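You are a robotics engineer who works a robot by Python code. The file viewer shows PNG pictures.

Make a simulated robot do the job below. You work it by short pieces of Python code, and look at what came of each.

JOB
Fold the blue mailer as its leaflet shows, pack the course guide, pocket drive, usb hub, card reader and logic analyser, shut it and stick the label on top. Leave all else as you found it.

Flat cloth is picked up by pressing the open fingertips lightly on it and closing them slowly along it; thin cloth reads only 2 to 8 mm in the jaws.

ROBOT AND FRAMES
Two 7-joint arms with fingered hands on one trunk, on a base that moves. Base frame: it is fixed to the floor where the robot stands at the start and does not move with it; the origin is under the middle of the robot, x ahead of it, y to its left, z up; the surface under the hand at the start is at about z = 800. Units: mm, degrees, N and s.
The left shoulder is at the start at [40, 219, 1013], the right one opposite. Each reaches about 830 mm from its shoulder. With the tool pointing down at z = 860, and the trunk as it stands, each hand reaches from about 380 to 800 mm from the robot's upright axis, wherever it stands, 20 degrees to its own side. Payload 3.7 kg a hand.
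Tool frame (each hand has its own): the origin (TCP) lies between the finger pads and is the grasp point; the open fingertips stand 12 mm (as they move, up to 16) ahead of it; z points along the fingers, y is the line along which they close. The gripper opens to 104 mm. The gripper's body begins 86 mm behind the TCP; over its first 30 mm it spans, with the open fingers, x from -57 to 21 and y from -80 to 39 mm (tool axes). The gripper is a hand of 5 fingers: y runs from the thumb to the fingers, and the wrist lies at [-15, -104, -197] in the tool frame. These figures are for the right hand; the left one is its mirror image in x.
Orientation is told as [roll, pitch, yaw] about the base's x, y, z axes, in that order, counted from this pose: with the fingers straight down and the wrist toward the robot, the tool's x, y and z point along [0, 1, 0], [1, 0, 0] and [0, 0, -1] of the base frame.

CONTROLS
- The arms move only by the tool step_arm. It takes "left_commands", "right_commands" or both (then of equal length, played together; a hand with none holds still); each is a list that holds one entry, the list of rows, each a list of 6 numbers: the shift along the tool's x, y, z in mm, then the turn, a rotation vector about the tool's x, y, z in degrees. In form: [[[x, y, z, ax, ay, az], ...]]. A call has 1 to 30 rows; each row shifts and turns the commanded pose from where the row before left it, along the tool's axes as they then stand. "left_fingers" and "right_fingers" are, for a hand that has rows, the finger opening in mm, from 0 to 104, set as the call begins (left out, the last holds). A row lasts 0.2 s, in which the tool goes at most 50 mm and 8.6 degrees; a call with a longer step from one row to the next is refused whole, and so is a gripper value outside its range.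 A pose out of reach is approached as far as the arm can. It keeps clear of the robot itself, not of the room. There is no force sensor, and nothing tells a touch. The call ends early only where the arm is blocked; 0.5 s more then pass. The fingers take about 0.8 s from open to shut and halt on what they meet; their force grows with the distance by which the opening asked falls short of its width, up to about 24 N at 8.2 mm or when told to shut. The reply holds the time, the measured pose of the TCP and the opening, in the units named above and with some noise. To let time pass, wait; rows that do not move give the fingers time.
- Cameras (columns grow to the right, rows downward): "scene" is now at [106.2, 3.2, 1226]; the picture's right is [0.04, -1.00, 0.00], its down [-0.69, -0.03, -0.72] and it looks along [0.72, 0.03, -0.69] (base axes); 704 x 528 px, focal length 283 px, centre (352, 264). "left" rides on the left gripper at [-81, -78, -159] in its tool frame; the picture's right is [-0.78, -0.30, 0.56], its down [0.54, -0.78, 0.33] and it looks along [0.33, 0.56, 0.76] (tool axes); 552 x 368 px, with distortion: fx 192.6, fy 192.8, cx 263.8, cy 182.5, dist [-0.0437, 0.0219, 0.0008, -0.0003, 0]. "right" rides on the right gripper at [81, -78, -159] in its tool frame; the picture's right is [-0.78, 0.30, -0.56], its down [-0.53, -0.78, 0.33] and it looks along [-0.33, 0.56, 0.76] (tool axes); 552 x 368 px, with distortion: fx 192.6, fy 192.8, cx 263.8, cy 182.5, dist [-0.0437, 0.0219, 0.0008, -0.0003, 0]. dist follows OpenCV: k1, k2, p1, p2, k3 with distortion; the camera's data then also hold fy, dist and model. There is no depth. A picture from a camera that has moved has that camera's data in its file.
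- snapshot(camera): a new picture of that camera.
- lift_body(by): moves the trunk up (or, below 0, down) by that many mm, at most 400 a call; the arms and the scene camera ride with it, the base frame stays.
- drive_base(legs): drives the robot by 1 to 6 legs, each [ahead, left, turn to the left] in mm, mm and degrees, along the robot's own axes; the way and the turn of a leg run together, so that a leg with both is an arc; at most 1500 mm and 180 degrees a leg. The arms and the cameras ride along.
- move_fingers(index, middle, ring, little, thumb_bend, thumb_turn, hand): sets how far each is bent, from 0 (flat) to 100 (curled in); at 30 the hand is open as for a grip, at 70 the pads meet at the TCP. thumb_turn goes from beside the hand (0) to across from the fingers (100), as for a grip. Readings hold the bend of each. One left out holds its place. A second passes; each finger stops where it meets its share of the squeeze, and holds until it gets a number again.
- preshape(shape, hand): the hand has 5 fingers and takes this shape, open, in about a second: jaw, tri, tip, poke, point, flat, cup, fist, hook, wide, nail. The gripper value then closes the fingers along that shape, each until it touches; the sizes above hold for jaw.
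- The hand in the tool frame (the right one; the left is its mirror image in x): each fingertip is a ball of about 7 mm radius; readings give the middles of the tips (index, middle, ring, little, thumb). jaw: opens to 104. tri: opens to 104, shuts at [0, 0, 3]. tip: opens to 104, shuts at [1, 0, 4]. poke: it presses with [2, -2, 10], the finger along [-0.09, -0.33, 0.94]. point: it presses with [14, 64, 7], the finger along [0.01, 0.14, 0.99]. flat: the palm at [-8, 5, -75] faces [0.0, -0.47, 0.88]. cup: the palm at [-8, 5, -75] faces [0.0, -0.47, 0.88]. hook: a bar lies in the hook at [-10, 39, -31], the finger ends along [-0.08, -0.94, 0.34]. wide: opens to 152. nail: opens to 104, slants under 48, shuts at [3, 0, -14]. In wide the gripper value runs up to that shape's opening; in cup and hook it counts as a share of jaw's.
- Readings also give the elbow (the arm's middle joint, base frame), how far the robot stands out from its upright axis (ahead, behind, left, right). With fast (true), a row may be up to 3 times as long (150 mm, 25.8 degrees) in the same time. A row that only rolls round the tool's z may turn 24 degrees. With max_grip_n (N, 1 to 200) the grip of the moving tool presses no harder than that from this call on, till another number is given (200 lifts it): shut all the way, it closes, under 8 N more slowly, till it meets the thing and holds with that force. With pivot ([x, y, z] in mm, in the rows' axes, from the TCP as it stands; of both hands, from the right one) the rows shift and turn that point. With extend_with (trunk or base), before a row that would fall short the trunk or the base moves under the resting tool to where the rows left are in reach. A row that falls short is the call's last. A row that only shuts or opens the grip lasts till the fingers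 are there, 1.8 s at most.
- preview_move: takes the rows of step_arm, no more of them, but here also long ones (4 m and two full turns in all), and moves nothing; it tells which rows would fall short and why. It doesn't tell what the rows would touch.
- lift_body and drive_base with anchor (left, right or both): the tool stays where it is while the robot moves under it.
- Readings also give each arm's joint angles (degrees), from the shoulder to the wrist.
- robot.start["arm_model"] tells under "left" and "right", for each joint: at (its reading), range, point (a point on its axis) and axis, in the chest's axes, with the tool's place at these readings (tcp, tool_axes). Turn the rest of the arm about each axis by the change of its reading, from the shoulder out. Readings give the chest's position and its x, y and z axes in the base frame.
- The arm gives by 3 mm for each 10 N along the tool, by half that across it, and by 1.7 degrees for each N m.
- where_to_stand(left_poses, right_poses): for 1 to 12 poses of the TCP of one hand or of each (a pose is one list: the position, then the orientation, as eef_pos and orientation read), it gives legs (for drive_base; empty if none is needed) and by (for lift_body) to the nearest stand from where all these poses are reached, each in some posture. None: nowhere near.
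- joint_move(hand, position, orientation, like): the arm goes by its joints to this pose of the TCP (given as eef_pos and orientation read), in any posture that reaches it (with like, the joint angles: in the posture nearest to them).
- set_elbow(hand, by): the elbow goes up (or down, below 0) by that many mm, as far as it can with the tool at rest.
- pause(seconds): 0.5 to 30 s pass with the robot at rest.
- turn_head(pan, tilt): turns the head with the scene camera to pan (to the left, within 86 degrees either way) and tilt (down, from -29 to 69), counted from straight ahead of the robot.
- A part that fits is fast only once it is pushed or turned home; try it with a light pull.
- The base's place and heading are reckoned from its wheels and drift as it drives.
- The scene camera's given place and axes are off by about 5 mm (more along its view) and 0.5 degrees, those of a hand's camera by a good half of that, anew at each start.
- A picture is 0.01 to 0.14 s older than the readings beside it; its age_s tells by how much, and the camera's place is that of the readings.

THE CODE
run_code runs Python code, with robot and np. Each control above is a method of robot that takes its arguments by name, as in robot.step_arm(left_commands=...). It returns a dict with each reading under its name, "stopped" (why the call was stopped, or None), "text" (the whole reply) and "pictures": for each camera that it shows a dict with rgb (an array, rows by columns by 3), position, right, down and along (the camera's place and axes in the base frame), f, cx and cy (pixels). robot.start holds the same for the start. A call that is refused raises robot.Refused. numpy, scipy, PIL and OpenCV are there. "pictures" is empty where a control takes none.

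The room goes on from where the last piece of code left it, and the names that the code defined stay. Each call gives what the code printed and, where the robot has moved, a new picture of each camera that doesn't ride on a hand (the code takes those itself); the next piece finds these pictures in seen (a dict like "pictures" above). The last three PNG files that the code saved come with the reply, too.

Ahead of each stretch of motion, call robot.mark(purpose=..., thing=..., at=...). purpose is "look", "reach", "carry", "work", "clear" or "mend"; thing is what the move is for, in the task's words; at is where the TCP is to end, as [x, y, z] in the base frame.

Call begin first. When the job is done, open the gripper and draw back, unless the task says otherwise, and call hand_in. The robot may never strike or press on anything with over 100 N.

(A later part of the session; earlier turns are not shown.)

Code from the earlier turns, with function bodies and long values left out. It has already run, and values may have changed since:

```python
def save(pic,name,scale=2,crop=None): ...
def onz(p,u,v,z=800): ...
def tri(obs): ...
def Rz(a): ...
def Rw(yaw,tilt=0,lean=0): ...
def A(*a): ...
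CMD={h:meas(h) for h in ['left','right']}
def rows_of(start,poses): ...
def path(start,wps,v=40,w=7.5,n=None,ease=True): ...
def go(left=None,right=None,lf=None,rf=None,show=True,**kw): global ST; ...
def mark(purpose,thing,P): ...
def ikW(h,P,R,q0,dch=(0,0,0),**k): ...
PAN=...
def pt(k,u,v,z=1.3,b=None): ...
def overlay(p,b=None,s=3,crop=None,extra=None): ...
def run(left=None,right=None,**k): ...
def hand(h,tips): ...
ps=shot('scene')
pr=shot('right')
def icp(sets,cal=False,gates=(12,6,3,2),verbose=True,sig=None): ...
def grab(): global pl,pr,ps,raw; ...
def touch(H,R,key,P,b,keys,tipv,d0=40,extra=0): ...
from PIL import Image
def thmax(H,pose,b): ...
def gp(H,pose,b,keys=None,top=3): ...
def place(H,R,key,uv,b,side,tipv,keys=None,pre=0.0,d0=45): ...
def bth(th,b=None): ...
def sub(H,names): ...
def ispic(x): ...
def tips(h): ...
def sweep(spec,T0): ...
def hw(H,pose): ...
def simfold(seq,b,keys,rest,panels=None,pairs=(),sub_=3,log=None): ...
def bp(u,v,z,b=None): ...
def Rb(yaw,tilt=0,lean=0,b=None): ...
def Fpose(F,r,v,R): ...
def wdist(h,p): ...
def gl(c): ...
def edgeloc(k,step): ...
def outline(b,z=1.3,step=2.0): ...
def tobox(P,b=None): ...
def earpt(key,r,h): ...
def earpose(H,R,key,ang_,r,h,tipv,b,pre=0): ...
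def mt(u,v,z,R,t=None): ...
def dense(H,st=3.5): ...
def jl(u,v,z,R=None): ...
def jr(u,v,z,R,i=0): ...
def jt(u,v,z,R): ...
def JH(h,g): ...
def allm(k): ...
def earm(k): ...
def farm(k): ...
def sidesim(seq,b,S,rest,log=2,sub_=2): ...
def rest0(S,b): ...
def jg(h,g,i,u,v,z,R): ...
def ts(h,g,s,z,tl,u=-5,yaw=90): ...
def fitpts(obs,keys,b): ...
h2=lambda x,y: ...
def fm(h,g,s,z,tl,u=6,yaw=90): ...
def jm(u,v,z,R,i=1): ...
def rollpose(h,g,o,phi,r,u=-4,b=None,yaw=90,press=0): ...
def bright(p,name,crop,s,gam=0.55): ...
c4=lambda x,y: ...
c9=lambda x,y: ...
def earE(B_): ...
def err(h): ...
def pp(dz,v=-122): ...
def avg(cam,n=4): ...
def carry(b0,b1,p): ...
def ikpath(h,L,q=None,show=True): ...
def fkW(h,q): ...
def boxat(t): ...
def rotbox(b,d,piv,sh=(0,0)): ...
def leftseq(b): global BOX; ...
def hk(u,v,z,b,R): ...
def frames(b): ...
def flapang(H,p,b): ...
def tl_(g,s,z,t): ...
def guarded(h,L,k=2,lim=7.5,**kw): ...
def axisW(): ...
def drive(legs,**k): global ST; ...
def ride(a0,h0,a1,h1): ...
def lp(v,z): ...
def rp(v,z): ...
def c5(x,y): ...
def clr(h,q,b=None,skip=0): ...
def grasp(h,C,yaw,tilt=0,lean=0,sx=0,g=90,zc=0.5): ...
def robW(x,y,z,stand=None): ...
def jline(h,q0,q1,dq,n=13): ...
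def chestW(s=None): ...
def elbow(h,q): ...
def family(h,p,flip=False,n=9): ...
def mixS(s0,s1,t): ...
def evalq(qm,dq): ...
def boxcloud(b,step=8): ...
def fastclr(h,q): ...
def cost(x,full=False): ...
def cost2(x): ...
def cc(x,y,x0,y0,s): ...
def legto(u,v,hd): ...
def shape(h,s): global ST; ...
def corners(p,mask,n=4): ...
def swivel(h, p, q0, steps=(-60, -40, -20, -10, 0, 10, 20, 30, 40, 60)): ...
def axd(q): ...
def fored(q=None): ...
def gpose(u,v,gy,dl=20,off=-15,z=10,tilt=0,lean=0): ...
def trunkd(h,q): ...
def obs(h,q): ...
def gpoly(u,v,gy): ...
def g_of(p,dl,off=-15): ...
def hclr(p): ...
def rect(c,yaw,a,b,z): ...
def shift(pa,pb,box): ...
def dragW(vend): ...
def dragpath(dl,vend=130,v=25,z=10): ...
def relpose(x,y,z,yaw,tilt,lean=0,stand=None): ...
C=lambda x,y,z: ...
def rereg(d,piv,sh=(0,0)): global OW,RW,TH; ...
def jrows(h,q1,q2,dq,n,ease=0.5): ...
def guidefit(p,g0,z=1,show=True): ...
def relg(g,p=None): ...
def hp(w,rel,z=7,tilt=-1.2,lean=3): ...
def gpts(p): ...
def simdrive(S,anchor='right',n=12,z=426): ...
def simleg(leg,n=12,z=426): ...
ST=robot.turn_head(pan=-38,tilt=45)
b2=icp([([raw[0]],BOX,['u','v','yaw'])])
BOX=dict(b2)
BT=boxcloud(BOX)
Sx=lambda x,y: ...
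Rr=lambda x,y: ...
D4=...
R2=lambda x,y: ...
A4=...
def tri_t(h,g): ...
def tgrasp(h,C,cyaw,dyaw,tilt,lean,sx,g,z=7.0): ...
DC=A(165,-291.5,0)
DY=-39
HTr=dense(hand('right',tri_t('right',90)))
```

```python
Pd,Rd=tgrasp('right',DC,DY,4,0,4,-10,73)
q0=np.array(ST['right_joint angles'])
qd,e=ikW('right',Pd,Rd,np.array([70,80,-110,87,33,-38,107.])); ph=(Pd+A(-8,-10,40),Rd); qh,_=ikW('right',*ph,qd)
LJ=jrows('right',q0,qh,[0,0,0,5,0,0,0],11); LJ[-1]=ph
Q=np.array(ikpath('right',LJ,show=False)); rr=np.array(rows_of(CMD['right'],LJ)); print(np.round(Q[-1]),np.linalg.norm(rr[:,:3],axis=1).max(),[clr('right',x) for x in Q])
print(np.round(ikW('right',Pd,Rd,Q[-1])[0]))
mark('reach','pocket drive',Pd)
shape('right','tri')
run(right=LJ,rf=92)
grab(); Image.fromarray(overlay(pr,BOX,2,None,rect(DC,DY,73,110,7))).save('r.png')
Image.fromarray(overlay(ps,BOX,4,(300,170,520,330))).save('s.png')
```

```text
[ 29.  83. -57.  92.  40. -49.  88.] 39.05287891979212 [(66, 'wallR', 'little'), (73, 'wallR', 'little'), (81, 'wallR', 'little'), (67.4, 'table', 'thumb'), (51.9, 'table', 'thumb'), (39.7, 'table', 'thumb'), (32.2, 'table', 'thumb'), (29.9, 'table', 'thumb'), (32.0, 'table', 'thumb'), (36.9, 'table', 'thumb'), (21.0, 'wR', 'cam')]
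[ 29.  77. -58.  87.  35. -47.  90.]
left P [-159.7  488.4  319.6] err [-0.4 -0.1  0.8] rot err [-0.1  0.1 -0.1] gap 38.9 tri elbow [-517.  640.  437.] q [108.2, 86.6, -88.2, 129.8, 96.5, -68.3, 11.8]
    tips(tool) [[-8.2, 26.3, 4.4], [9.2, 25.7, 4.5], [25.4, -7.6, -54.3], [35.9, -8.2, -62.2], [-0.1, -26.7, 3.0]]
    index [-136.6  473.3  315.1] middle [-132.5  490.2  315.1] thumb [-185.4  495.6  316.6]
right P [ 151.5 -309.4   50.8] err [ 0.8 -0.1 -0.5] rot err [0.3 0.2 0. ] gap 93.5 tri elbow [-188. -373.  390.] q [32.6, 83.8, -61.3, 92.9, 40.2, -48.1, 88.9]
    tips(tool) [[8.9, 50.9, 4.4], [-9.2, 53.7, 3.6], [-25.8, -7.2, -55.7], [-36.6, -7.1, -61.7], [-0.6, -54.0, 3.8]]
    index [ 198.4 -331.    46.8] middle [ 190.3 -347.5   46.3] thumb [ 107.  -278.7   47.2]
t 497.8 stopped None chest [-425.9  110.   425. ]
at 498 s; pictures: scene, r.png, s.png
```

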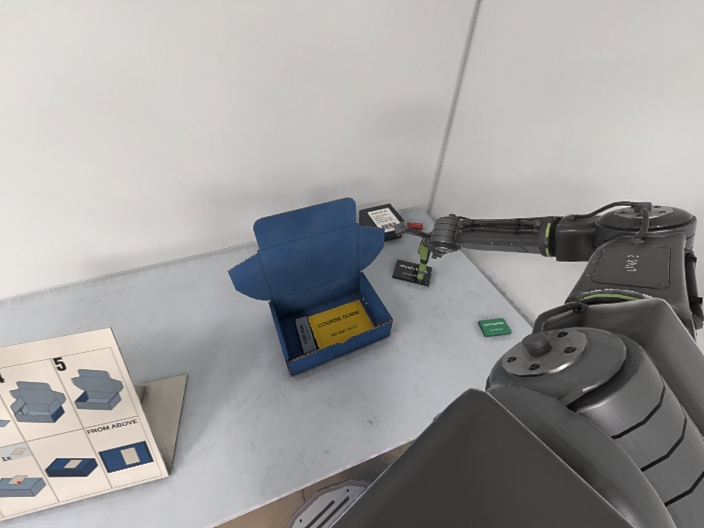

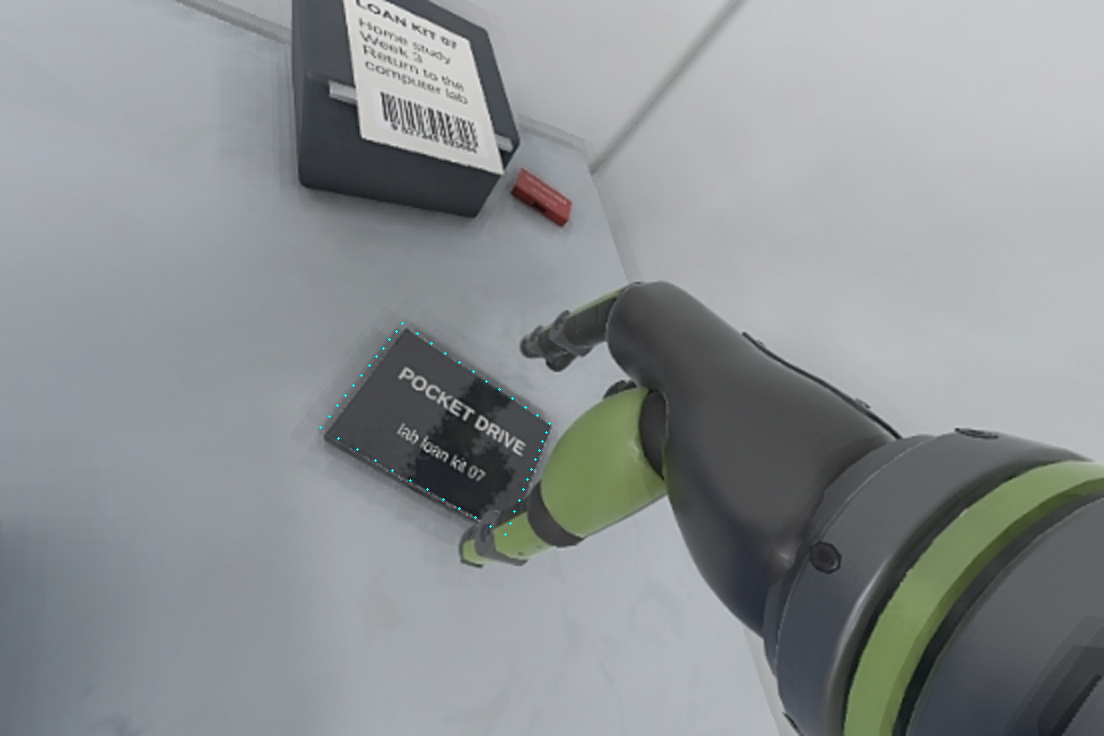

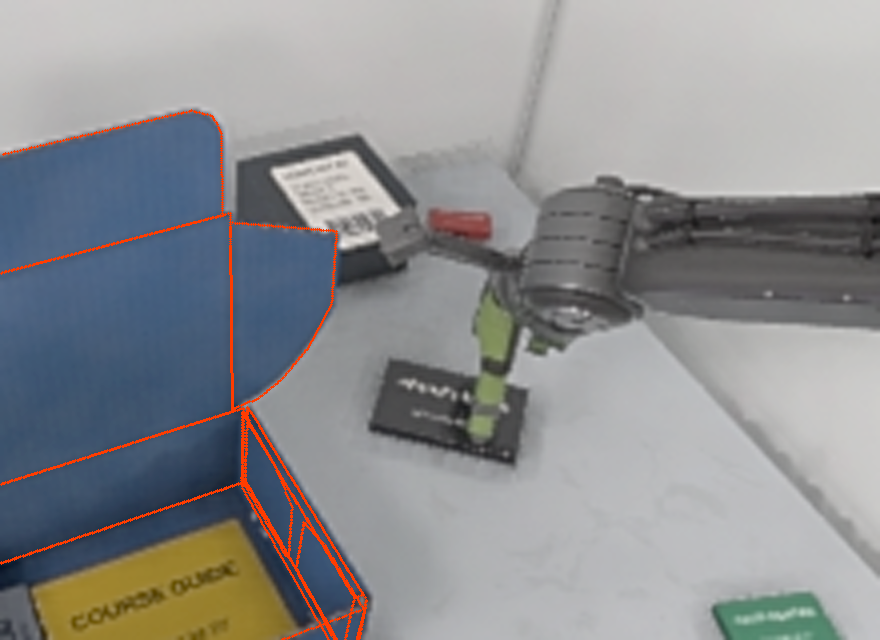

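```python
pr_disp=pr; ps_disp=ps
X=np.array([onz(pr,x/2-.5,y/2-.5,7) for x,y in ((408,328),(551,427),(325,436))]); print(np.round(X,1),np.linalg.norm(X[0]-X[1]),np.linalg.norm(X[0]-X[2]),np.degrees(np.arctan2(*(X[0]-X[1])[1::-1]))-90,np.degrees(np.arctan2(*(X[0]-X[2])[1::-1])))
DC=(X[1]+X[2])/2*A(1,1,0); print(DC)
Pd,Rd=tgrasp('right',DC,-39,2,0.3,2.5,-9,73,z=6.0); print(Pd,gp(HTr,(Pd,Rd),BOX,top=1))
run(right=path(CMD['right'],[(Pd+A(-1,-1,14),Rd),(Pd,Rd,8)],v=18),rf=88)
print(np.round((tips('right')-DC)@Rz(-39),1))
```

```text
[[ 225.2 -274.5    7. ]
 [ 156.7 -357.7    7. ]
 [ 167.1 -227.6    7. ]] 107.8069528154439 74.65529352318386 -39.50892841372347 -38.85308433431749
[ 161.88 -292.65    0.  ]
[ 156.19 -299.65    9.86] [(6.2, 'wR', 'cam', (255, -196, 28))]
left P [-158.9  489.8  318.5] err [ 0.4  1.3 -0.3] rot err [-0.1  0.1 -0.1] gap 38.9 tri elbow [-517.  640.  437.] q [108.2, 86.6, -88.3, 129.8, 96.5, -68.3, 11.8]
    tips(tool) [[-8.2, 26.3, 4.4], [9.2, 25.7, 4.5], [25.4, -7.6, -54.3], [35.9, -8.2, -62.2], [-0.1, -26.7, 3.0]]
    index [-135.8  474.7  314. ] middle [-131.7  491.6  314. ] thumb [-184.6  497.   315.5]
right P [ 156.8 -298.7   10.5] err [0.6 1.  0.6] rot err [-0.3 -0.   0.2] gap 85.5 tri elbow [-175. -359.  353.] q [31.6, 76.5, -61.7, 87.5, 34.1, -50.7, 92.1]
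    tips(tool) [[8.9, 51.6, 3.5], [-8.8, 49.3, 3.3], [-25.8, -7.2, -55.7], [-36.4, -8.4, -62.5], [0.4, -51.7, 3.3]]
    index [ 203.5 -322.4    7.8] middle [ 191.1 -335.2    7.3] thumb [ 115.8 -267.2    6.8]
t 499.3 stopped None chest [-425.1  112.   426.3]
[[ 51.1   3.1   7.8]
 [ 49.5 -14.7   7.3]
 [ -6.7 -36.1  65.1]
 [ -7.7 -47.1  71.4]
 [-51.8  -9.2   6.8]]
at 499 s; pictures: scene
```

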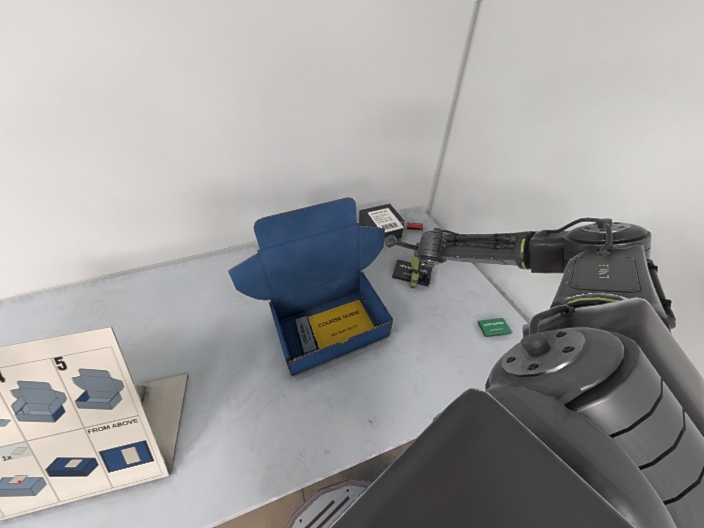

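```python
Pd=Pd+A(0,0,-2.2)
go(right=[(Pd,Rd)],show=False); print(np.round(err('right'),1))
go(right=[(Pd,Rd)],rf=55,max_grip_n=18)
grab(); bright(pr,'r.png',(170,135,340,305),6,0.9); pr_d0=pr
print(np.round((tips('right')-DC)@Rz(-39),1))
```

```text
[1.5 0.4 4.2]
left P [-158.7  489.7  318.5] err [ 0.6  1.1 -0.3] rot err [-0.1  0.1 -0.1] gap 38.9 tri elbow [-517.  640.  437.] q [108.2, 86.6, -88.2, 129.8, 96.5, -68.3, 11.8]
    tips(tool) [[-8.2, 26.3, 4.4], [9.2, 25.7, 4.5], [25.4, -7.6, -54.3], [35.9, -8.2, -62.2], [-0.1, -26.7, 3.0]]
    index [-135.7  474.6  314. ] middle [-131.5  491.5  314. ] thumb [-184.4  496.9  315.5]
right P [ 158.6 -299.8   10.5] err [ 2.4 -0.2  2.8] rot err [-0.2  0.   0.3] gap 67.2 tri elbow [-175. -359.  353.] q [31.7, 76.4, -61.6, 87.0, 34.3, -50.4, 91.7]
    tips(tool) [[8.8, 41.9, 3.4], [-8.8, 42.8, 2.5], [-25.2, -7.3, -60.5], [-36.0, -8.9, -67.1], [0.2, -42.5, 2.5]]
    index [ 197.5 -317.7    7.7] middle [ 187.7 -332.4    7.9] thumb [ 124.7 -274.1    7.7]
t 501.0 stopped None chest [-424.5  110.7  423.7]
[[ 43.4   2.9   7.7]
 [ 45.1 -14.6   7.9]
 [ -4.7 -35.5  69.9]
 [ -5.9 -46.7  76. ]
 [-40.6  -9.    7.7]]
at 501 s; pictures: scene, r.png
```

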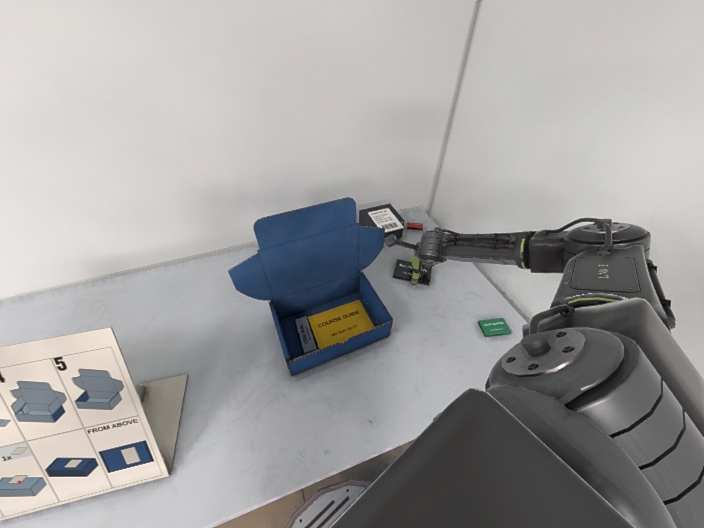

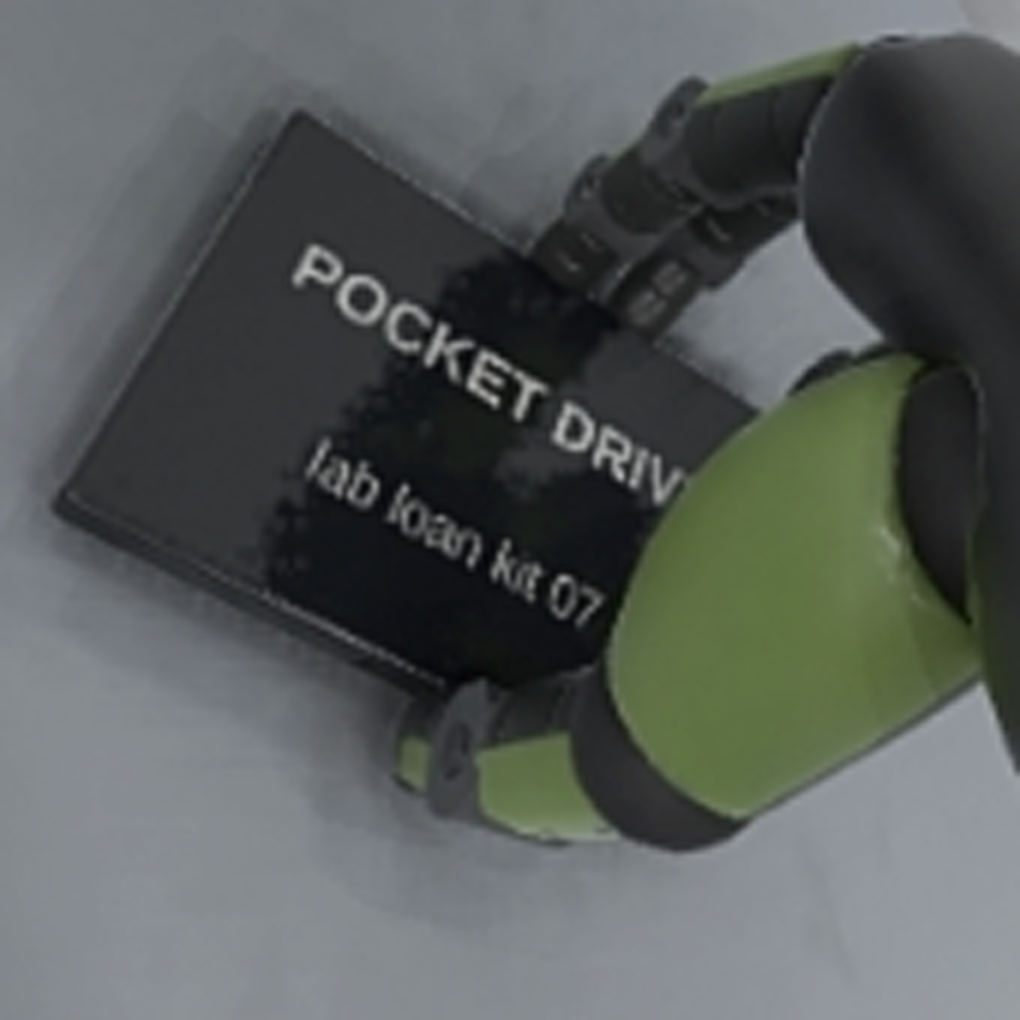

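```python
mark('carry','pocket drive',bp(0,-57,17))
L=[(Pd+A(0,0,3),Rd),(Pd+A(0,0,9),Rd),(Pd+A(-2,-2,16),Rd),(Pd+A(-10,-5,22),Rd),(Pd+A(-25,-7,26),Rd),(Pd+A(-38,-7,28),Rd)]
run(right=L)
grab(); bright(pr,'r.png',(170,135,340,305),6,0.9); pr_d1=pr
print(shift(pr_d0,pr,(215,172,245,195)),shift(pr_d0,pr,(215,205,245,228)))
```

```text
left P [-158.2  488.8  318.7] err [ 1.1  0.3 -0.1] rot err [-0.1  0.1 -0.1] gap 38.9 tri elbow [-517.  640.  437.] q [108.2, 86.6, -88.2, 129.8, 96.5, -68.3, 11.8]
    tips(tool) [[-8.2, 26.3, 4.4], [9.2, 25.7, 4.5], [25.4, -7.6, -54.3], [35.9, -8.2, -62.2], [-0.1, -26.7, 3.0]]
    index [-135.2  473.7  314.2] middle [-131.   490.6  314.2] thumb [-183.9  496.   315.7]
right P [ 117.9 -307.5   36.8] err [-0.3 -0.8  1.1] rot err [0.1 0.4 0.3] gap 66.7 tri elbow [-196. -377.  397.] q [28.3, 85.9, -62.0, 98.5, 34.7, -50.5, 97.6]
    tips(tool) [[8.8, 41.9, 3.4], [-9.2, 41.9, 2.6], [-25.3, -3.9, -65.7], [-37.0, -5.2, -70.3], [0.2, -42.5, 2.5]]
    index [ 156.8 -325.4   33.7] middle [ 146.  -339.8   33.8] thumb [  84.  -281.8   34.4]
t 503.3 stopped None chest [-423.9  109.8  425.1]
[-0.11  0.17] [-0.33  0.09]
at 503 s; pictures: scene, r.png
```

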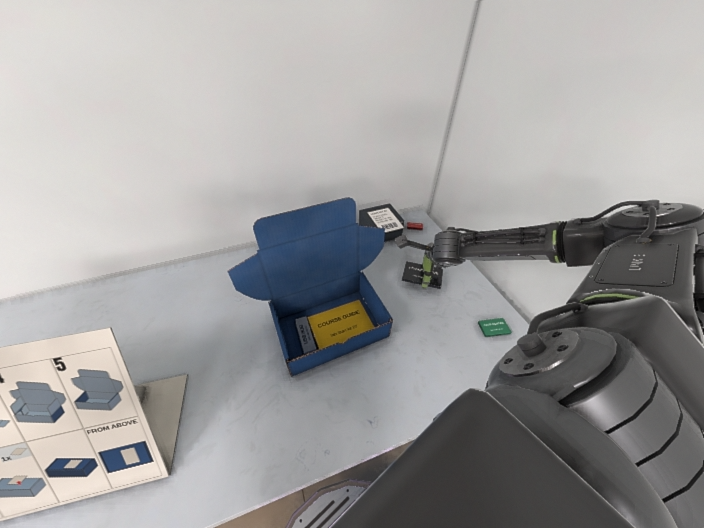

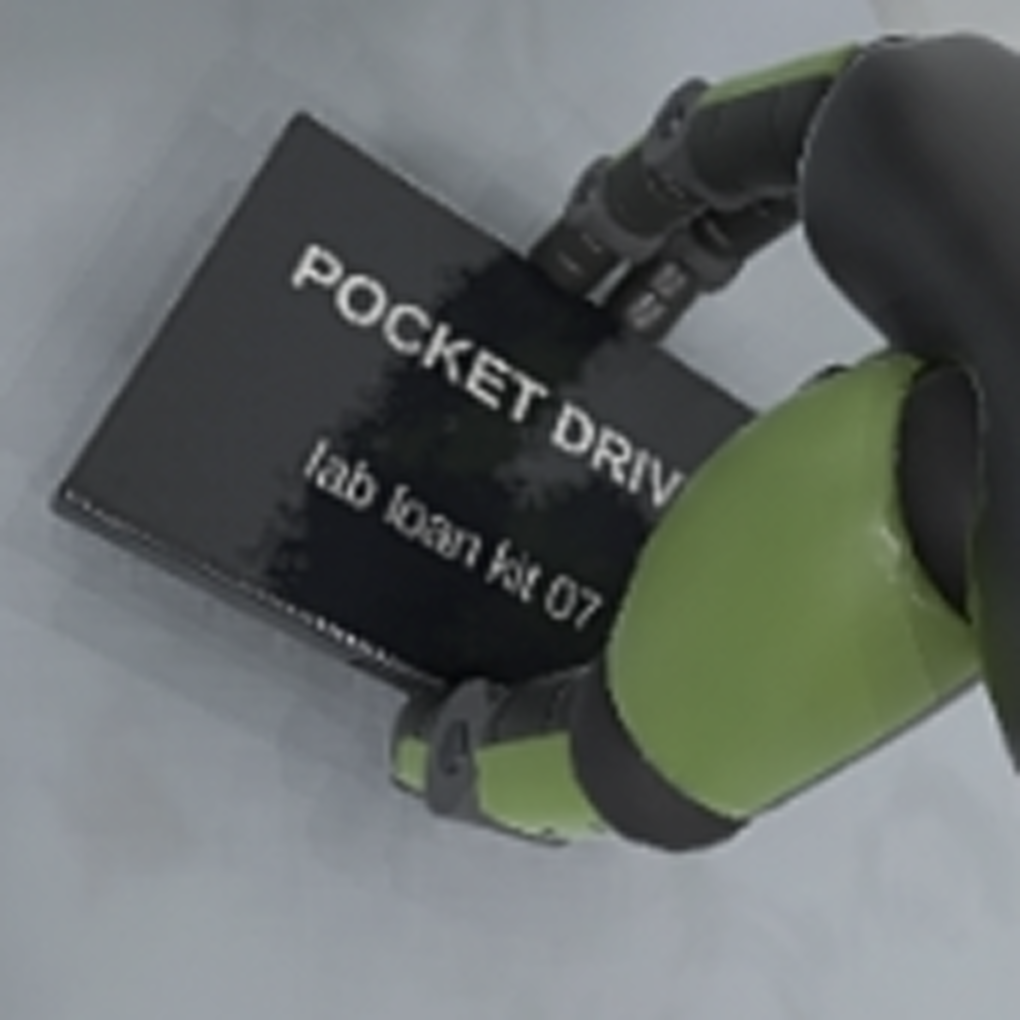

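```python
HD=dense(hand('right',np.array(ST['right_fingertips'])))
def dpts(p): return p[0]+np.array([[x,y,10] for x in np.linspace(-47,63,7) for y in (-37,0,37)])@p[1].T
Rq=Rb(1,0.3,2.5); Pq=bp(-2,-50,17.5)
L=path(CMD['right'],[(A(65,-280,75),Rw(-26,.3,2.5)),(A(52,-190,112),Rw(-10,.3,2.5)),(Pq+A(-2,-12,92),Rq),(Pq+A(0,0,55),Rq,22),(Pq+A(0,0,12),Rq,22),(Pq,Rq,7)],v=30)
Q=ikpath('right',L,show=False)
for p,q in zip(L,Q): print(np.round(p[0]),np.round(q),gp(HD,p,BOX,top=1)[0][:3],round(BT.query(dpts(p))[0].min()),clr('right',q,skip=16))
ok=min(gp(HD,p,BOX,top=1)[0][0] for p in L)>5 and min(BT.query(dpts(p))[0].min() for p in L[:-3])>10
if ok:
    run(right=L)
    grab(); save(pr,'r.png',2)
```

```text
[ 104. -304.   45.] [ 27.  89. -63. 103.  33. -49. 100.] (63.3, 'wR', 'cam') 107 (112, 'wallR', 'fore0')
[  79. -294.   61.] [ 26.  95. -64. 110.  31. -47. 102.] (96.4, 'wR', 'cam') 95 (107, 'wallR', 'fore0')
[  65. -280.   75.] [ 26.  98. -64. 115.  29. -45. 102.] (115.8, 'wR', 'palm') 80 (106, 'wallR', 'fore0')
[  59. -259.   90.] [ 26. 100. -63. 119.  30. -45.  99.] (97.5, 'wR', 'index1') 59 (105, 'wallR', 'fore0')
[  54. -231.  103.] [ 27. 100. -61. 123.  31. -47.  95.] (71.7, 'wR', 'index1') 37 (105, 'wallR', 'fore0')
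[  52. -201.  111.] [ 27.  98. -59. 126.  32. -49.  91.] (52.2, 'wR', 'index1') 27 (106, 'wallR', 'fore0')
[  53. -171.  112.] [ 28.  95. -57. 128.  32. -53.  88.] (39.2, 'oR', 'thumb3') 26 (108, 'wallR', 'fore0')
[  56. -137.  112.] [ 29.  89. -55. 129.  33. -58.  84.] (22.9, 'oR', 'thumb3') 24 (113, 'wallR', 'fore0')
[  60. -104.  111.] [ 30.  82. -53. 129.  33. -63.  80.] (22.4, 'iR', 'middle3') 23 (124, 'wallR', 'fore0')
[ 64. -76. 110.] [ 32.  77. -53. 128.  33. -67.  77.] (24.0, 'lid', 'middle1') 21 (135, 'wallR', 'fore0')
[ 67. -61. 109.] [ 33.  74. -53. 127.  33. -67.  74.] (20.1, 'lid', 'middle1') 23 (142, 'wallR', 'fore0')
[ 68. -53.  89.] [ 32.  71. -55. 125.  29. -67.  75.] (17.3, 'lid', 'middle1') 21 (145.6, 'tuck', 'fore6')
[ 69. -50.  65.] [ 30.  69. -56. 123.  26. -65.  76.] (15.4, 'lid', 'middle1') 23 (130.0, 'F', 'fore6')
[ 69. -50.  41.] [ 28.  67. -57. 120.  22. -62.  77.] (14.1, 'lid', 'middle1') 23 (106.1, 'F', 'fore6')
[ 69. -50.  27.] [ 27.  66. -58. 118.  20. -61.  77.] (13.6, 'B', 'middle1') 15 (91.5, 'F', 'fore6')
[ 69. -50.  19.] [ 26.  66. -59. 117.  19. -60.  78.] (7.7, 'base', 'thumb3') 8 (83.7, 'F', 'fore6')
[ 69. -50.  18.] [ 26.  65. -59. 117.  19. -60.  78.] (6.4, 'base', 'thumb3') 7 (82.4, 'F', 'fore6')
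left P [-160.2  488.9  318.6] err [-0.9  0.3 -0.2] rot err [-0.1  0.1 -0.1] gap 38.9 tri elbow [-517.  640.  437.] q [108.2, 86.6, -88.3, 129.8, 96.5, -68.2, 11.8]
    tips(tool) [[-8.2, 26.3, 4.4], [9.2, 25.7, 4.5], [25.4, -7.6, -54.3], [35.9, -8.2, -62.2], [-0.1, -26.7, 3.0]]
    index [-137.2  473.8  314.1] middle [-133.   490.7  314.1] thumb [-185.9  496.1  315.6]
right P [ 68.8 -51.   19.7] err [ 0.3 -0.6  2.2] rot err [ 0.2 -0.1  0.1] gap 66.5 tri elbow [-163. -330.  298.] q [26.0, 65.8, -58.5, 116.9, 18.8, -59.7, 78.0]
    tips(tool) [[8.8, 41.9, 3.4], [-9.2, 41.9, 2.6], [-25.3, -3.9, -65.7], [-37.0, -5.2, -70.3], [0.2, -42.5, 2.5]]
    index [110.  -39.1  17. ] middle [111.3 -57.1  17. ] thumb [ 26.4 -53.7  16.9]
t 507.3 stopped None chest [-424.4  109.8  425.2]
at 507 s; pictures: scene, r.png
```

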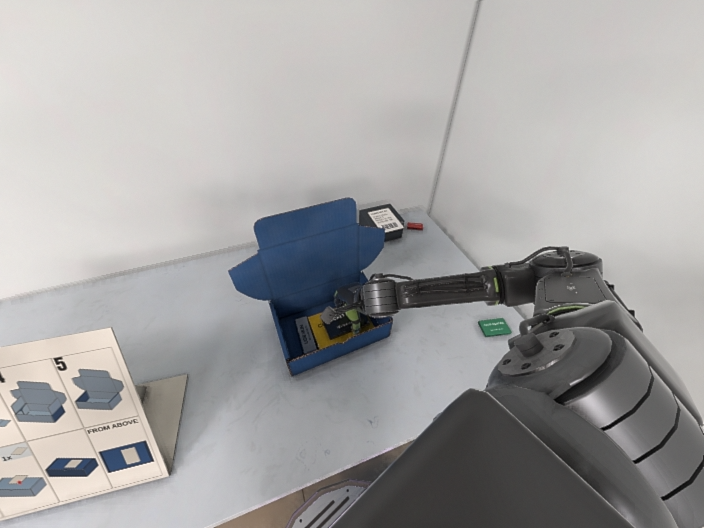

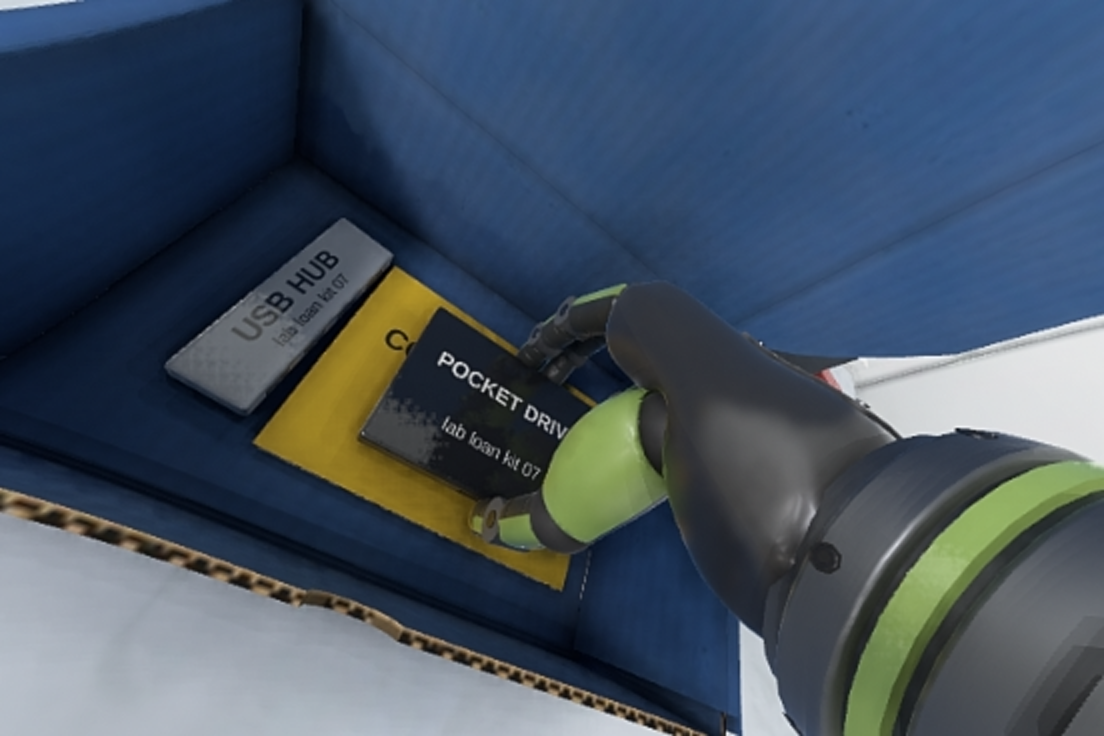

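```python
RC=A(-78,-396.6,0); RY=-12
Pr_,Rr_=tgrasp('right',RC,RY,0,0.5,0,0,44,z=5.5)
p1=(Pq+A(0,0,3),Rq)
L=path(p1,[(Pq+A(0,0,30),Rq,25),(Pq+A(-4,-8,88),Rq),(A(20,-200,112),Rw(-4,0,1)),(A(-55,-345,75),Rw(-10)),(Pr_+A(2,6,36),Rr_)],v=45)
Q=ikpath('right',L+[(Pr_,Rr_)],show=False)
H83=dense(hand('right',tri_t('right',82)))
for p,q in zip(L+[(Pr_,Rr_)],Q): print(np.round(p[0]),np.round(q),gp(H83,p,BOX,top=1)[0][:3],clr('right',q,skip=16))
```

```text
[ 69. -50.  29.] [ 27.  66. -58. 118.  20. -61.  77.] (12.5, 'B', 'middle1') (93.5, 'F', 'fore6')
[ 68. -51.  53.] [ 29.  68. -57. 121.  24. -64.  76.] (13.8, 'lid', 'middle1') (118.1, 'F', 'fore6')
[ 66. -55.  98.] [ 32.  72. -54. 126.  31. -67.  75.] (19.0, 'lid', 'middle1') (147, 'wallR', 'fore0')
[ 61. -68. 107.] [ 32.  75. -54. 128.  32. -67.  76.] (25.1, 'lid', 'middle1') (139, 'wallR', 'fore0')
[  52. -100.  110.] [ 29.  83. -53. 130.  32. -63.  79.] (21.5, 'iR', 'middle3') (123, 'wallR', 'fore0')
[  39. -143.  111.] [ 26.  92. -55. 131.  31. -54.  83.] (23.4, 'oR', 'index3') (110, 'wallR', 'fore0')
[  26. -185.  112.] [ 23. 101. -59. 131.  28. -45.  89.] (53.3, 'oR', 'index3') (106, 'wallR', 'fore0')
[  12. -220.  111.] [ 23. 108. -64. 131.  23. -38.  95.] (85.2, 'oR', 'index3') (108, 'wallR', 'fore0')
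[  -5. -253.  106.] [ 24. 112. -71. 129.  16. -32. 101.] (116.1, 'oR', 'index3') (110, 'wallR', 'fore0')
[ -23. -285.   97.] [ 28. 115. -80. 127.   8. -28. 108.] (146.9, 'oR', 'index3') (110, 'wallR', 'fore0')
[ -40. -317.   86.] [ 33. 116. -90. 124.  -1. -24. 113.] (177.9, 'oR', 'index3') (108, 'wallR', 'fore0')
[ -56. -347.   74.] [ 40. 117. -99. 120.  -8. -20. 118.] (206.3, 'oR', 'cam') (105, 'wallR', 'fore0')
[ -70. -376.   56.] [  49.  117. -109.  115.  -16.  -17.  122.] (217.0, 'oR', 'cam') (100, 'wallR', 'up3')
[ -76. -390.   45.] [  54.  117. -115.  112.  -20.  -15.  124.] (222.5, 'oR', 'cam') (98, 'wallR', 'fore0')
[ -78. -396.    9.] [  65.  113. -127.  107.  -27.  -16.  128.] (211.3, 'F', 'cam') (92, 'wallR', 'fore0')
at 507 s; pictures: none, as the robot has not moved
```

```python
mark('clear','pocket drive',Pq+A(-4,-8,88))
go(right=[p1],rf=81,show=False)
run(right=L[:3],show=False) if False else None
mark('reach','card reader',Pr_)
run(right=L,max_grip_n=200)
grab(); Image.fromarray(overlay(pr,BOX,2,None,rect(RC,RY,44,70,7))).save('r.png'); bright(ps,'s.png',(240,250,420,390),5,0.8)
```

```text
left P [-161.   487.9  319.3] err [-1.7 -0.7  0.5] rot err [-0.1  0.2  0. ] gap 38.9 tri elbow [-516.  642.  437.] q [108.3, 86.5, -88.1, 129.7, 96.7, -68.4, 11.8]
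    tips(tool) [[-8.2, 26.3, 4.4], [9.2, 25.7, 4.5], [25.4, -7.6, -54.3], [35.9, -8.2, -62.2], [-0.1, -26.7, 3.0]]
    index [-137.9  472.8  314.8] middle [-133.8  489.7  314.7] thumb [-186.7  495.   316.4]
right P [ -75.6 -388.8   45.2] err [ 0.4  1.7 -0. ] rot err [0.  0.1 0.3] gap 79.8 tri elbow [-336. -396.  493.] q [56.1, 117.5, -115.6, 112.2, -15.7, -14.6, 118.7]
    tips(tool) [[9.0, 48.0, 4.4], [-9.0, 47.7, 2.0], [-25.2, -6.9, -54.7], [-36.2, -8.3, -61.9], [0.3, -48.0, 2.8]]
    index [ -26.7 -389.7   41.1] middle [ -30.7 -407.2   43.5] thumb [-122.5 -378.8   42.1]
t 511.3 stopped None chest [-425.4  108.9  424.3]
at 511 s; pictures: scene, r.png, s.png
```

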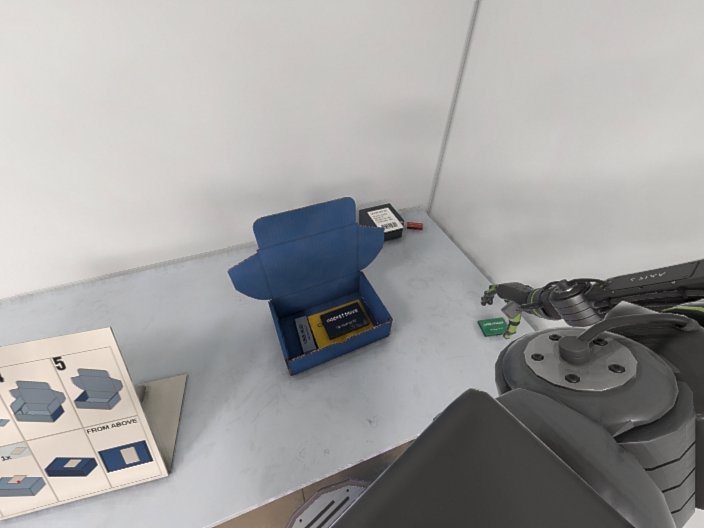

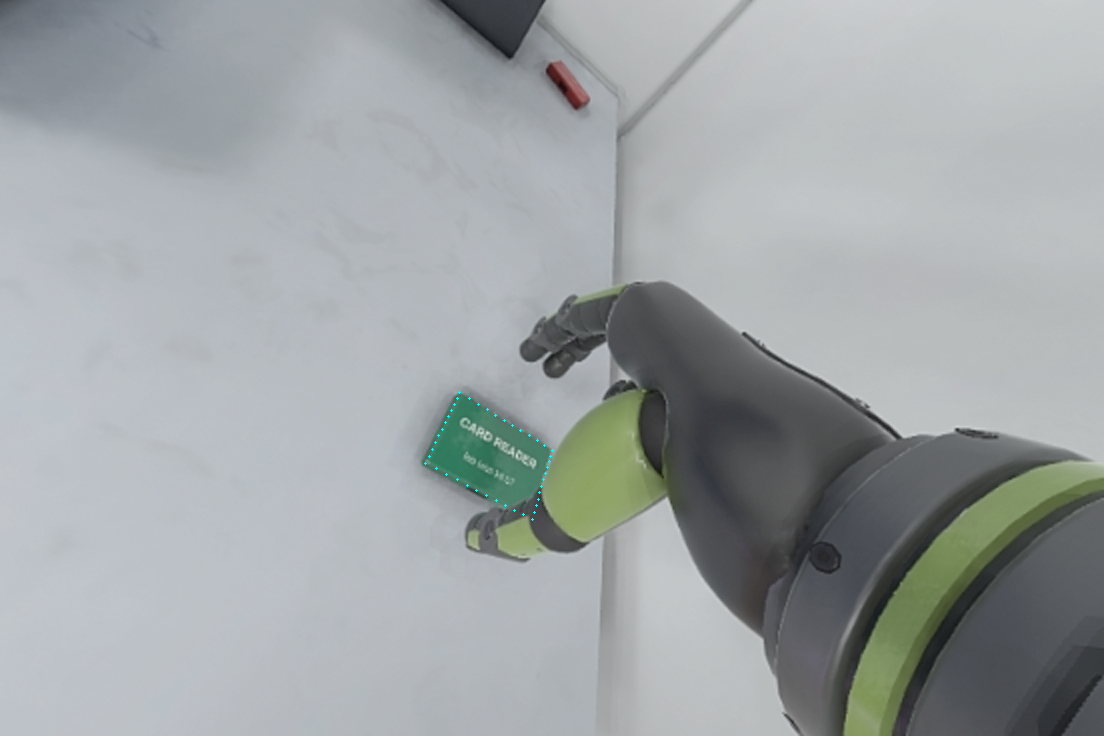

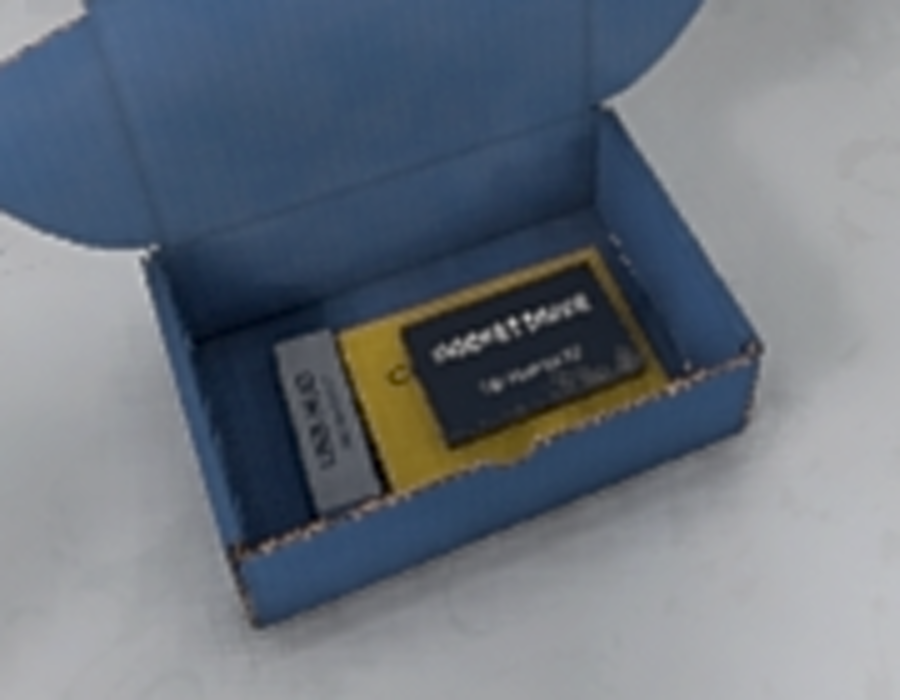

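```python
Pr_,Rr_=tgrasp('right',RC+A(0,0.5,0),RY,0,0.3,2,0,44,z=4.6)
run(right=path(CMD['right'],[(Pr_+A(0,0,13),Rr_),(Pr_,Rr_,7)],v=16),rf=58)
print(np.round((tips('right')-RC)@Rz(RY),1))
```

```text
left P [-160.4  489.3  319.6] err [-1.1  0.8  0.8] rot err [-0.1  0.1 -0.2] gap 38.9 tri elbow [-516.  642.  437.] q [108.3, 86.5, -88.2, 129.7, 96.6, -68.4, 11.8]
    tips(tool) [[-8.2, 26.3, 4.4], [9.2, 25.7, 4.5], [25.4, -7.6, -54.3], [35.9, -8.2, -62.2], [-0.1, -26.7, 3.0]]
    index [-137.3  474.2  315.1] middle [-133.1  491.1  315.1] thumb [-186.1  496.5  316.6]
right P [ -78.2 -396.1    9.4] err [-0.2  0.   0.9] rot err [-0.2  0.1  0.3] gap 57.8 tri elbow [-347. -403.  453.] q [70.4, 115.5, -129.1, 105.3, -21.7, -11.2, 121.3]
    tips(tool) [[9.1, 36.2, 3.5], [-9.4, 35.4, 2.6], [-25.0, -7.0, -56.2], [-36.6, -8.6, -62.4], [0.2, -37.4, 2.9]]
    index [ -40.9 -394.4    6.3] middle [ -45.5 -412.4    6.6] thumb [-114.8 -388.2    6.4]
t 512.8 stopped None chest [-427.   110.9  425.3]
[[ 35.8   9.9   6.3]
 [ 35.1  -8.7   6.6]
 [ -7.4 -26.3  64.8]
 [ -9.  -38.1  70.6]
 [-37.7   0.6   6.4]]
at 513 s; pictures: scene
```

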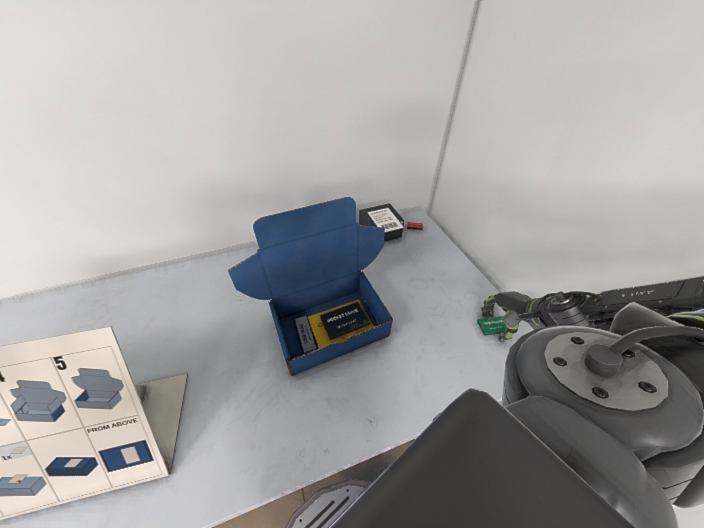

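```python
Pr_=Pr_+A(0,0,-1.8)
go(right=[(Pr_,Rr_)],rf=26,max_grip_n=16)
print(np.round((tips('right')-RC)@Rz(RY),1))
grab(); pr_c0=pr
if 36<ST['right_finger_gap']<52 and tips('right')[[0,1,4],2].max()<8.2:
    mark('carry','card reader',bp(0,-60,28))
    run(right=[(Pr_+A(0,0,3),Rr_),(Pr_+A(0,0,9),Rr_),(Pr_+A(0,1,16),Rr_),(Pr_+A(2,7,23),Rr_),(Pr_+A(5,17,27),Rr_)])
    grab(); print(shift(pr_c0,pr,(228,192,262,225)))
bright(pr,'r.png',(170,135,340,305),6,0.9)
```

```text
left P [-160.7  489.7  319.5] err [-1.4  1.2  0.7] rot err [-0.1  0.  -0.2] gap 38.9 tri elbow [-516.  642.  437.] q [108.3, 86.5, -88.2, 129.7, 96.6, -68.4, 11.8]
    tips(tool) [[-8.2, 26.3, 4.4], [9.2, 25.7, 4.5], [25.4, -7.6, -54.3], [35.9, -8.2, -62.2], [-0.1, -26.7, 3.0]]
    index [-137.7  474.6  315.1] middle [-133.5  491.5  315. ] thumb [-186.4  497.   316.5]
right P [ -77.3 -396.3   10.3] err [ 0.8 -0.2  3.6] rot err [-0.4  0.2  0.3] gap 40.7 tri elbow [-347. -403.  453.] q [70.4, 115.4, -129.0, 105.4, -21.6, -11.5, 121.3]
    tips(tool) [[9.1, 25.5, 4.4], [-8.7, 24.7, 4.2], [-25.0, -7.0, -56.2], [-36.6, -8.6, -62.4], [-0.4, -32.2, 2.9]]
    index [ -50.4 -392.5    6.2] middle [ -54.8 -409.8    5.9] thumb [-108.8 -390.1    7.3]
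t 513.5 stopped None chest [-427.4  111.4  425.4]
[[ 26.1   9.7   6.2]
 [ 25.4  -8.1   5.9]
 [ -6.4 -26.2  65.8]
 [ -8.  -37.9  71.6]
 [-31.5  -0.    7.3]]
left P [-159.9  488.8  319.1] err [-0.6  0.3  0.3] rot err [-0.1  0.1 -0.2] gap 38.9 tri elbow [-516.  642.  437.] q [108.3, 86.5, -88.1, 129.7, 96.7, -68.4, 11.8]
    tips(tool) [[-8.2, 26.3, 4.4], [9.2, 25.7, 4.5], [25.4, -7.6, -54.3], [35.9, -8.2, -62.2], [-0.1, -26.7, 3.0]]
    index [-136.9  473.7  314.6] middle [-132.7  490.6  314.6] thumb [-185.6  496.1  316.1]
right P [ -75.  -377.9   33.6] err [-2.   1.2 -0.1] rot err [-0.1  0.3  0.3] gap 37.3 tri elbow [-338. -401.  476.] q [60.1, 116.2, -119.4, 111.5, -16.3, -14.4, 119.2]
    tips(tool) [[9.9, 24.3, 3.9], [-7.9, 24.5, 4.4], [-24.8, -5.9, -64.9], [-37.1, -5.8, -69.8], [0.5, -29.9, 2.8]]
    index [ -49.2 -373.    30. ] middle [ -52.6 -390.4   29. ] thumb [-104.1 -371.2   30.8]
t 515.0 stopped None chest [-424.9  109.9  423.9]
[0.19 0.09]
at 515 s; pictures: scene, r.png
```

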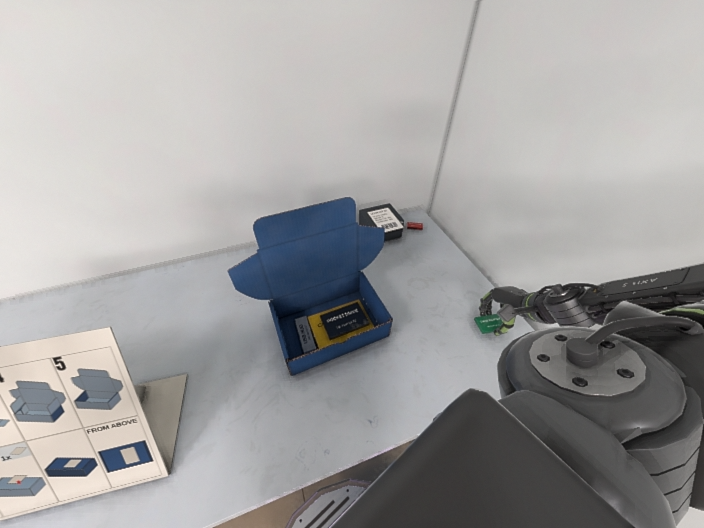

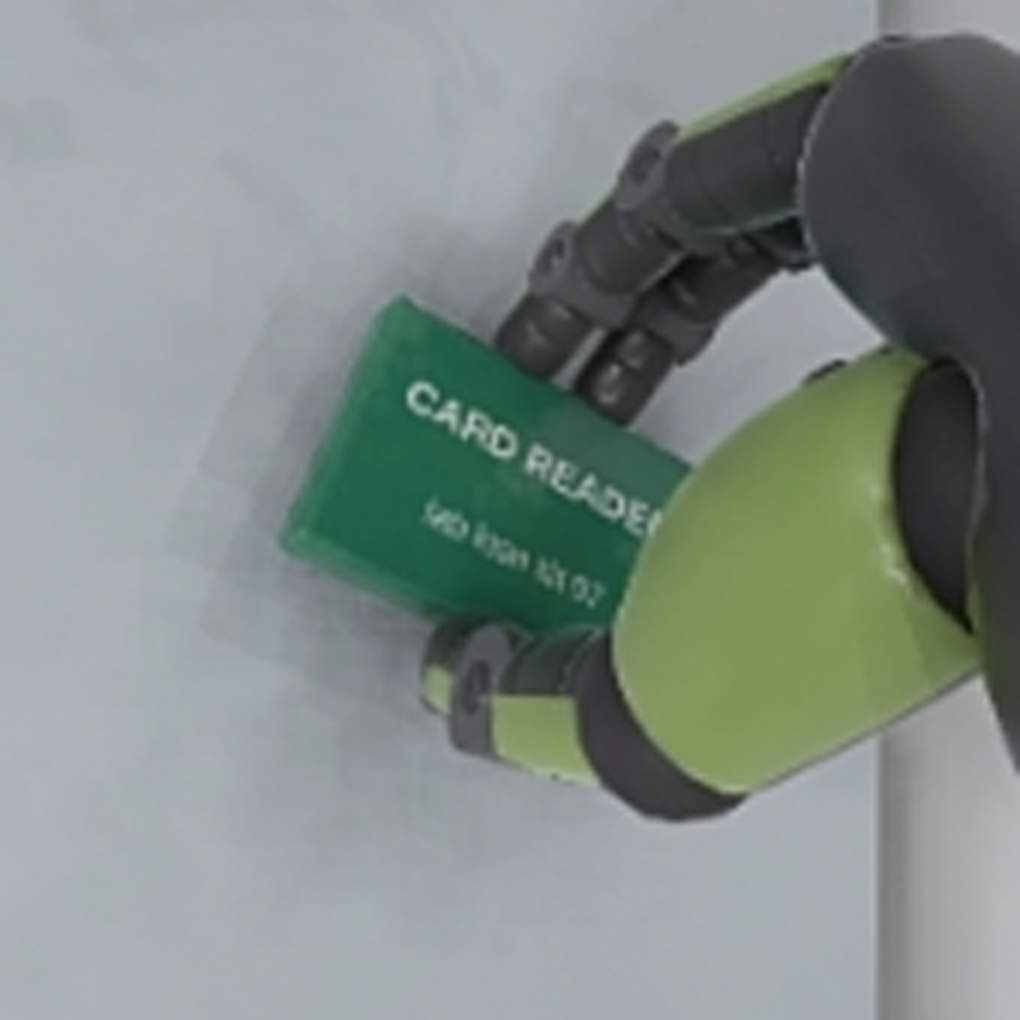

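```python
HD=dense(hand('right',np.array(ST['right_fingertips'])))
def dpts(p): return p[0]+np.array([[x,y,10] for x in np.linspace(-35,35,5) for y in (-25,0,20)])@p[1].T
Rq=Rb(0,0.3,2); Pq=bp(0,-60,27)
L=path(CMD['right'],[(A(-35,-300,72),Rw(-9,.3,2)),(A(20,-195,110),Rw(-4,.3,2)),(Pq+A(-4,-14,84),Rq),(Pq+A(0,0,48),Rq,22),(Pq+A(0,0,12),Rq,22),(Pq,Rq,7)],v=32)
Q=ikpath('right',L,show=False)
print([(gp(HD,p,BOX,top=1)[0][0],round(BT.query(dpts(p))[0].min())) for p in L],np.round(Q[-1]),min(clr('right',q,skip=16) for q in Q))
ok=min(gp(HD,p,BOX,top=1)[0][0] for p in L)>5 and min(BT.query(dpts(p))[0].min() for p in L[:-3])>10
if ok:
    run(right=L)
    grab(); save(pr,'r.png',2)
```

```text
[(206.0, 209), (193.8, 182), (172.8, 155), (147.0, 128), (122.3, 102), (98.7, 77), (76.0, 53), (52.6, 33), (28.5, 24), (20.9, 23), (24.9, 22), (30.0, 24), (25.7, 22), (22.8, 25), (13.0, 25), (6.6, 25), (5.4, 18), (5.2, 17)] [ 31.  68. -63. 118.  21. -60.  80.] (91.9, 'F', 'fore6')
left P [-160.1  490.2  319.6] err [-0.8  1.6  0.8] rot err [-0.1  0.1 -0.2] gap 38.9 tri elbow [-516.  642.  437.] q [108.3, 86.5, -88.2, 129.7, 96.6, -68.4, 11.8]
    tips(tool) [[-8.2, 26.3, 4.4], [9.2, 25.7, 4.5], [25.4, -7.6, -54.3], [35.9, -8.2, -62.2], [-0.1, -26.7, 3.0]]
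    index [-137.1  475.1  315.1] middle [-132.9  492.   315.1] thumb [-185.9  497.4  316.6]
right P [ 70.6 -59.8  29.7] err [-0.4  0.4  2.7] rot err [-0.1 -0.2 -0.2] gap 36.9 tri elbow [-163. -336.  312.] q [30.1, 68.4, -62.1, 118.4, 20.3, -60.6, 79.9]
    tips(tool) [[9.1, 23.2, 4.2], [-7.9, 24.5, 4.4], [-25.1, -3.9, -64.3], [-37.1, -5.8, -69.8], [0.5, -29.9, 2.8]]
    index [ 93.4 -49.5  26. ] middle [ 95.5 -66.4  25.3] thumb [ 40.7 -60.7  26.7]
t 518.8 stopped None chest [-425.8  110.   424.7]
at 519 s; pictures: scene, r.png
```

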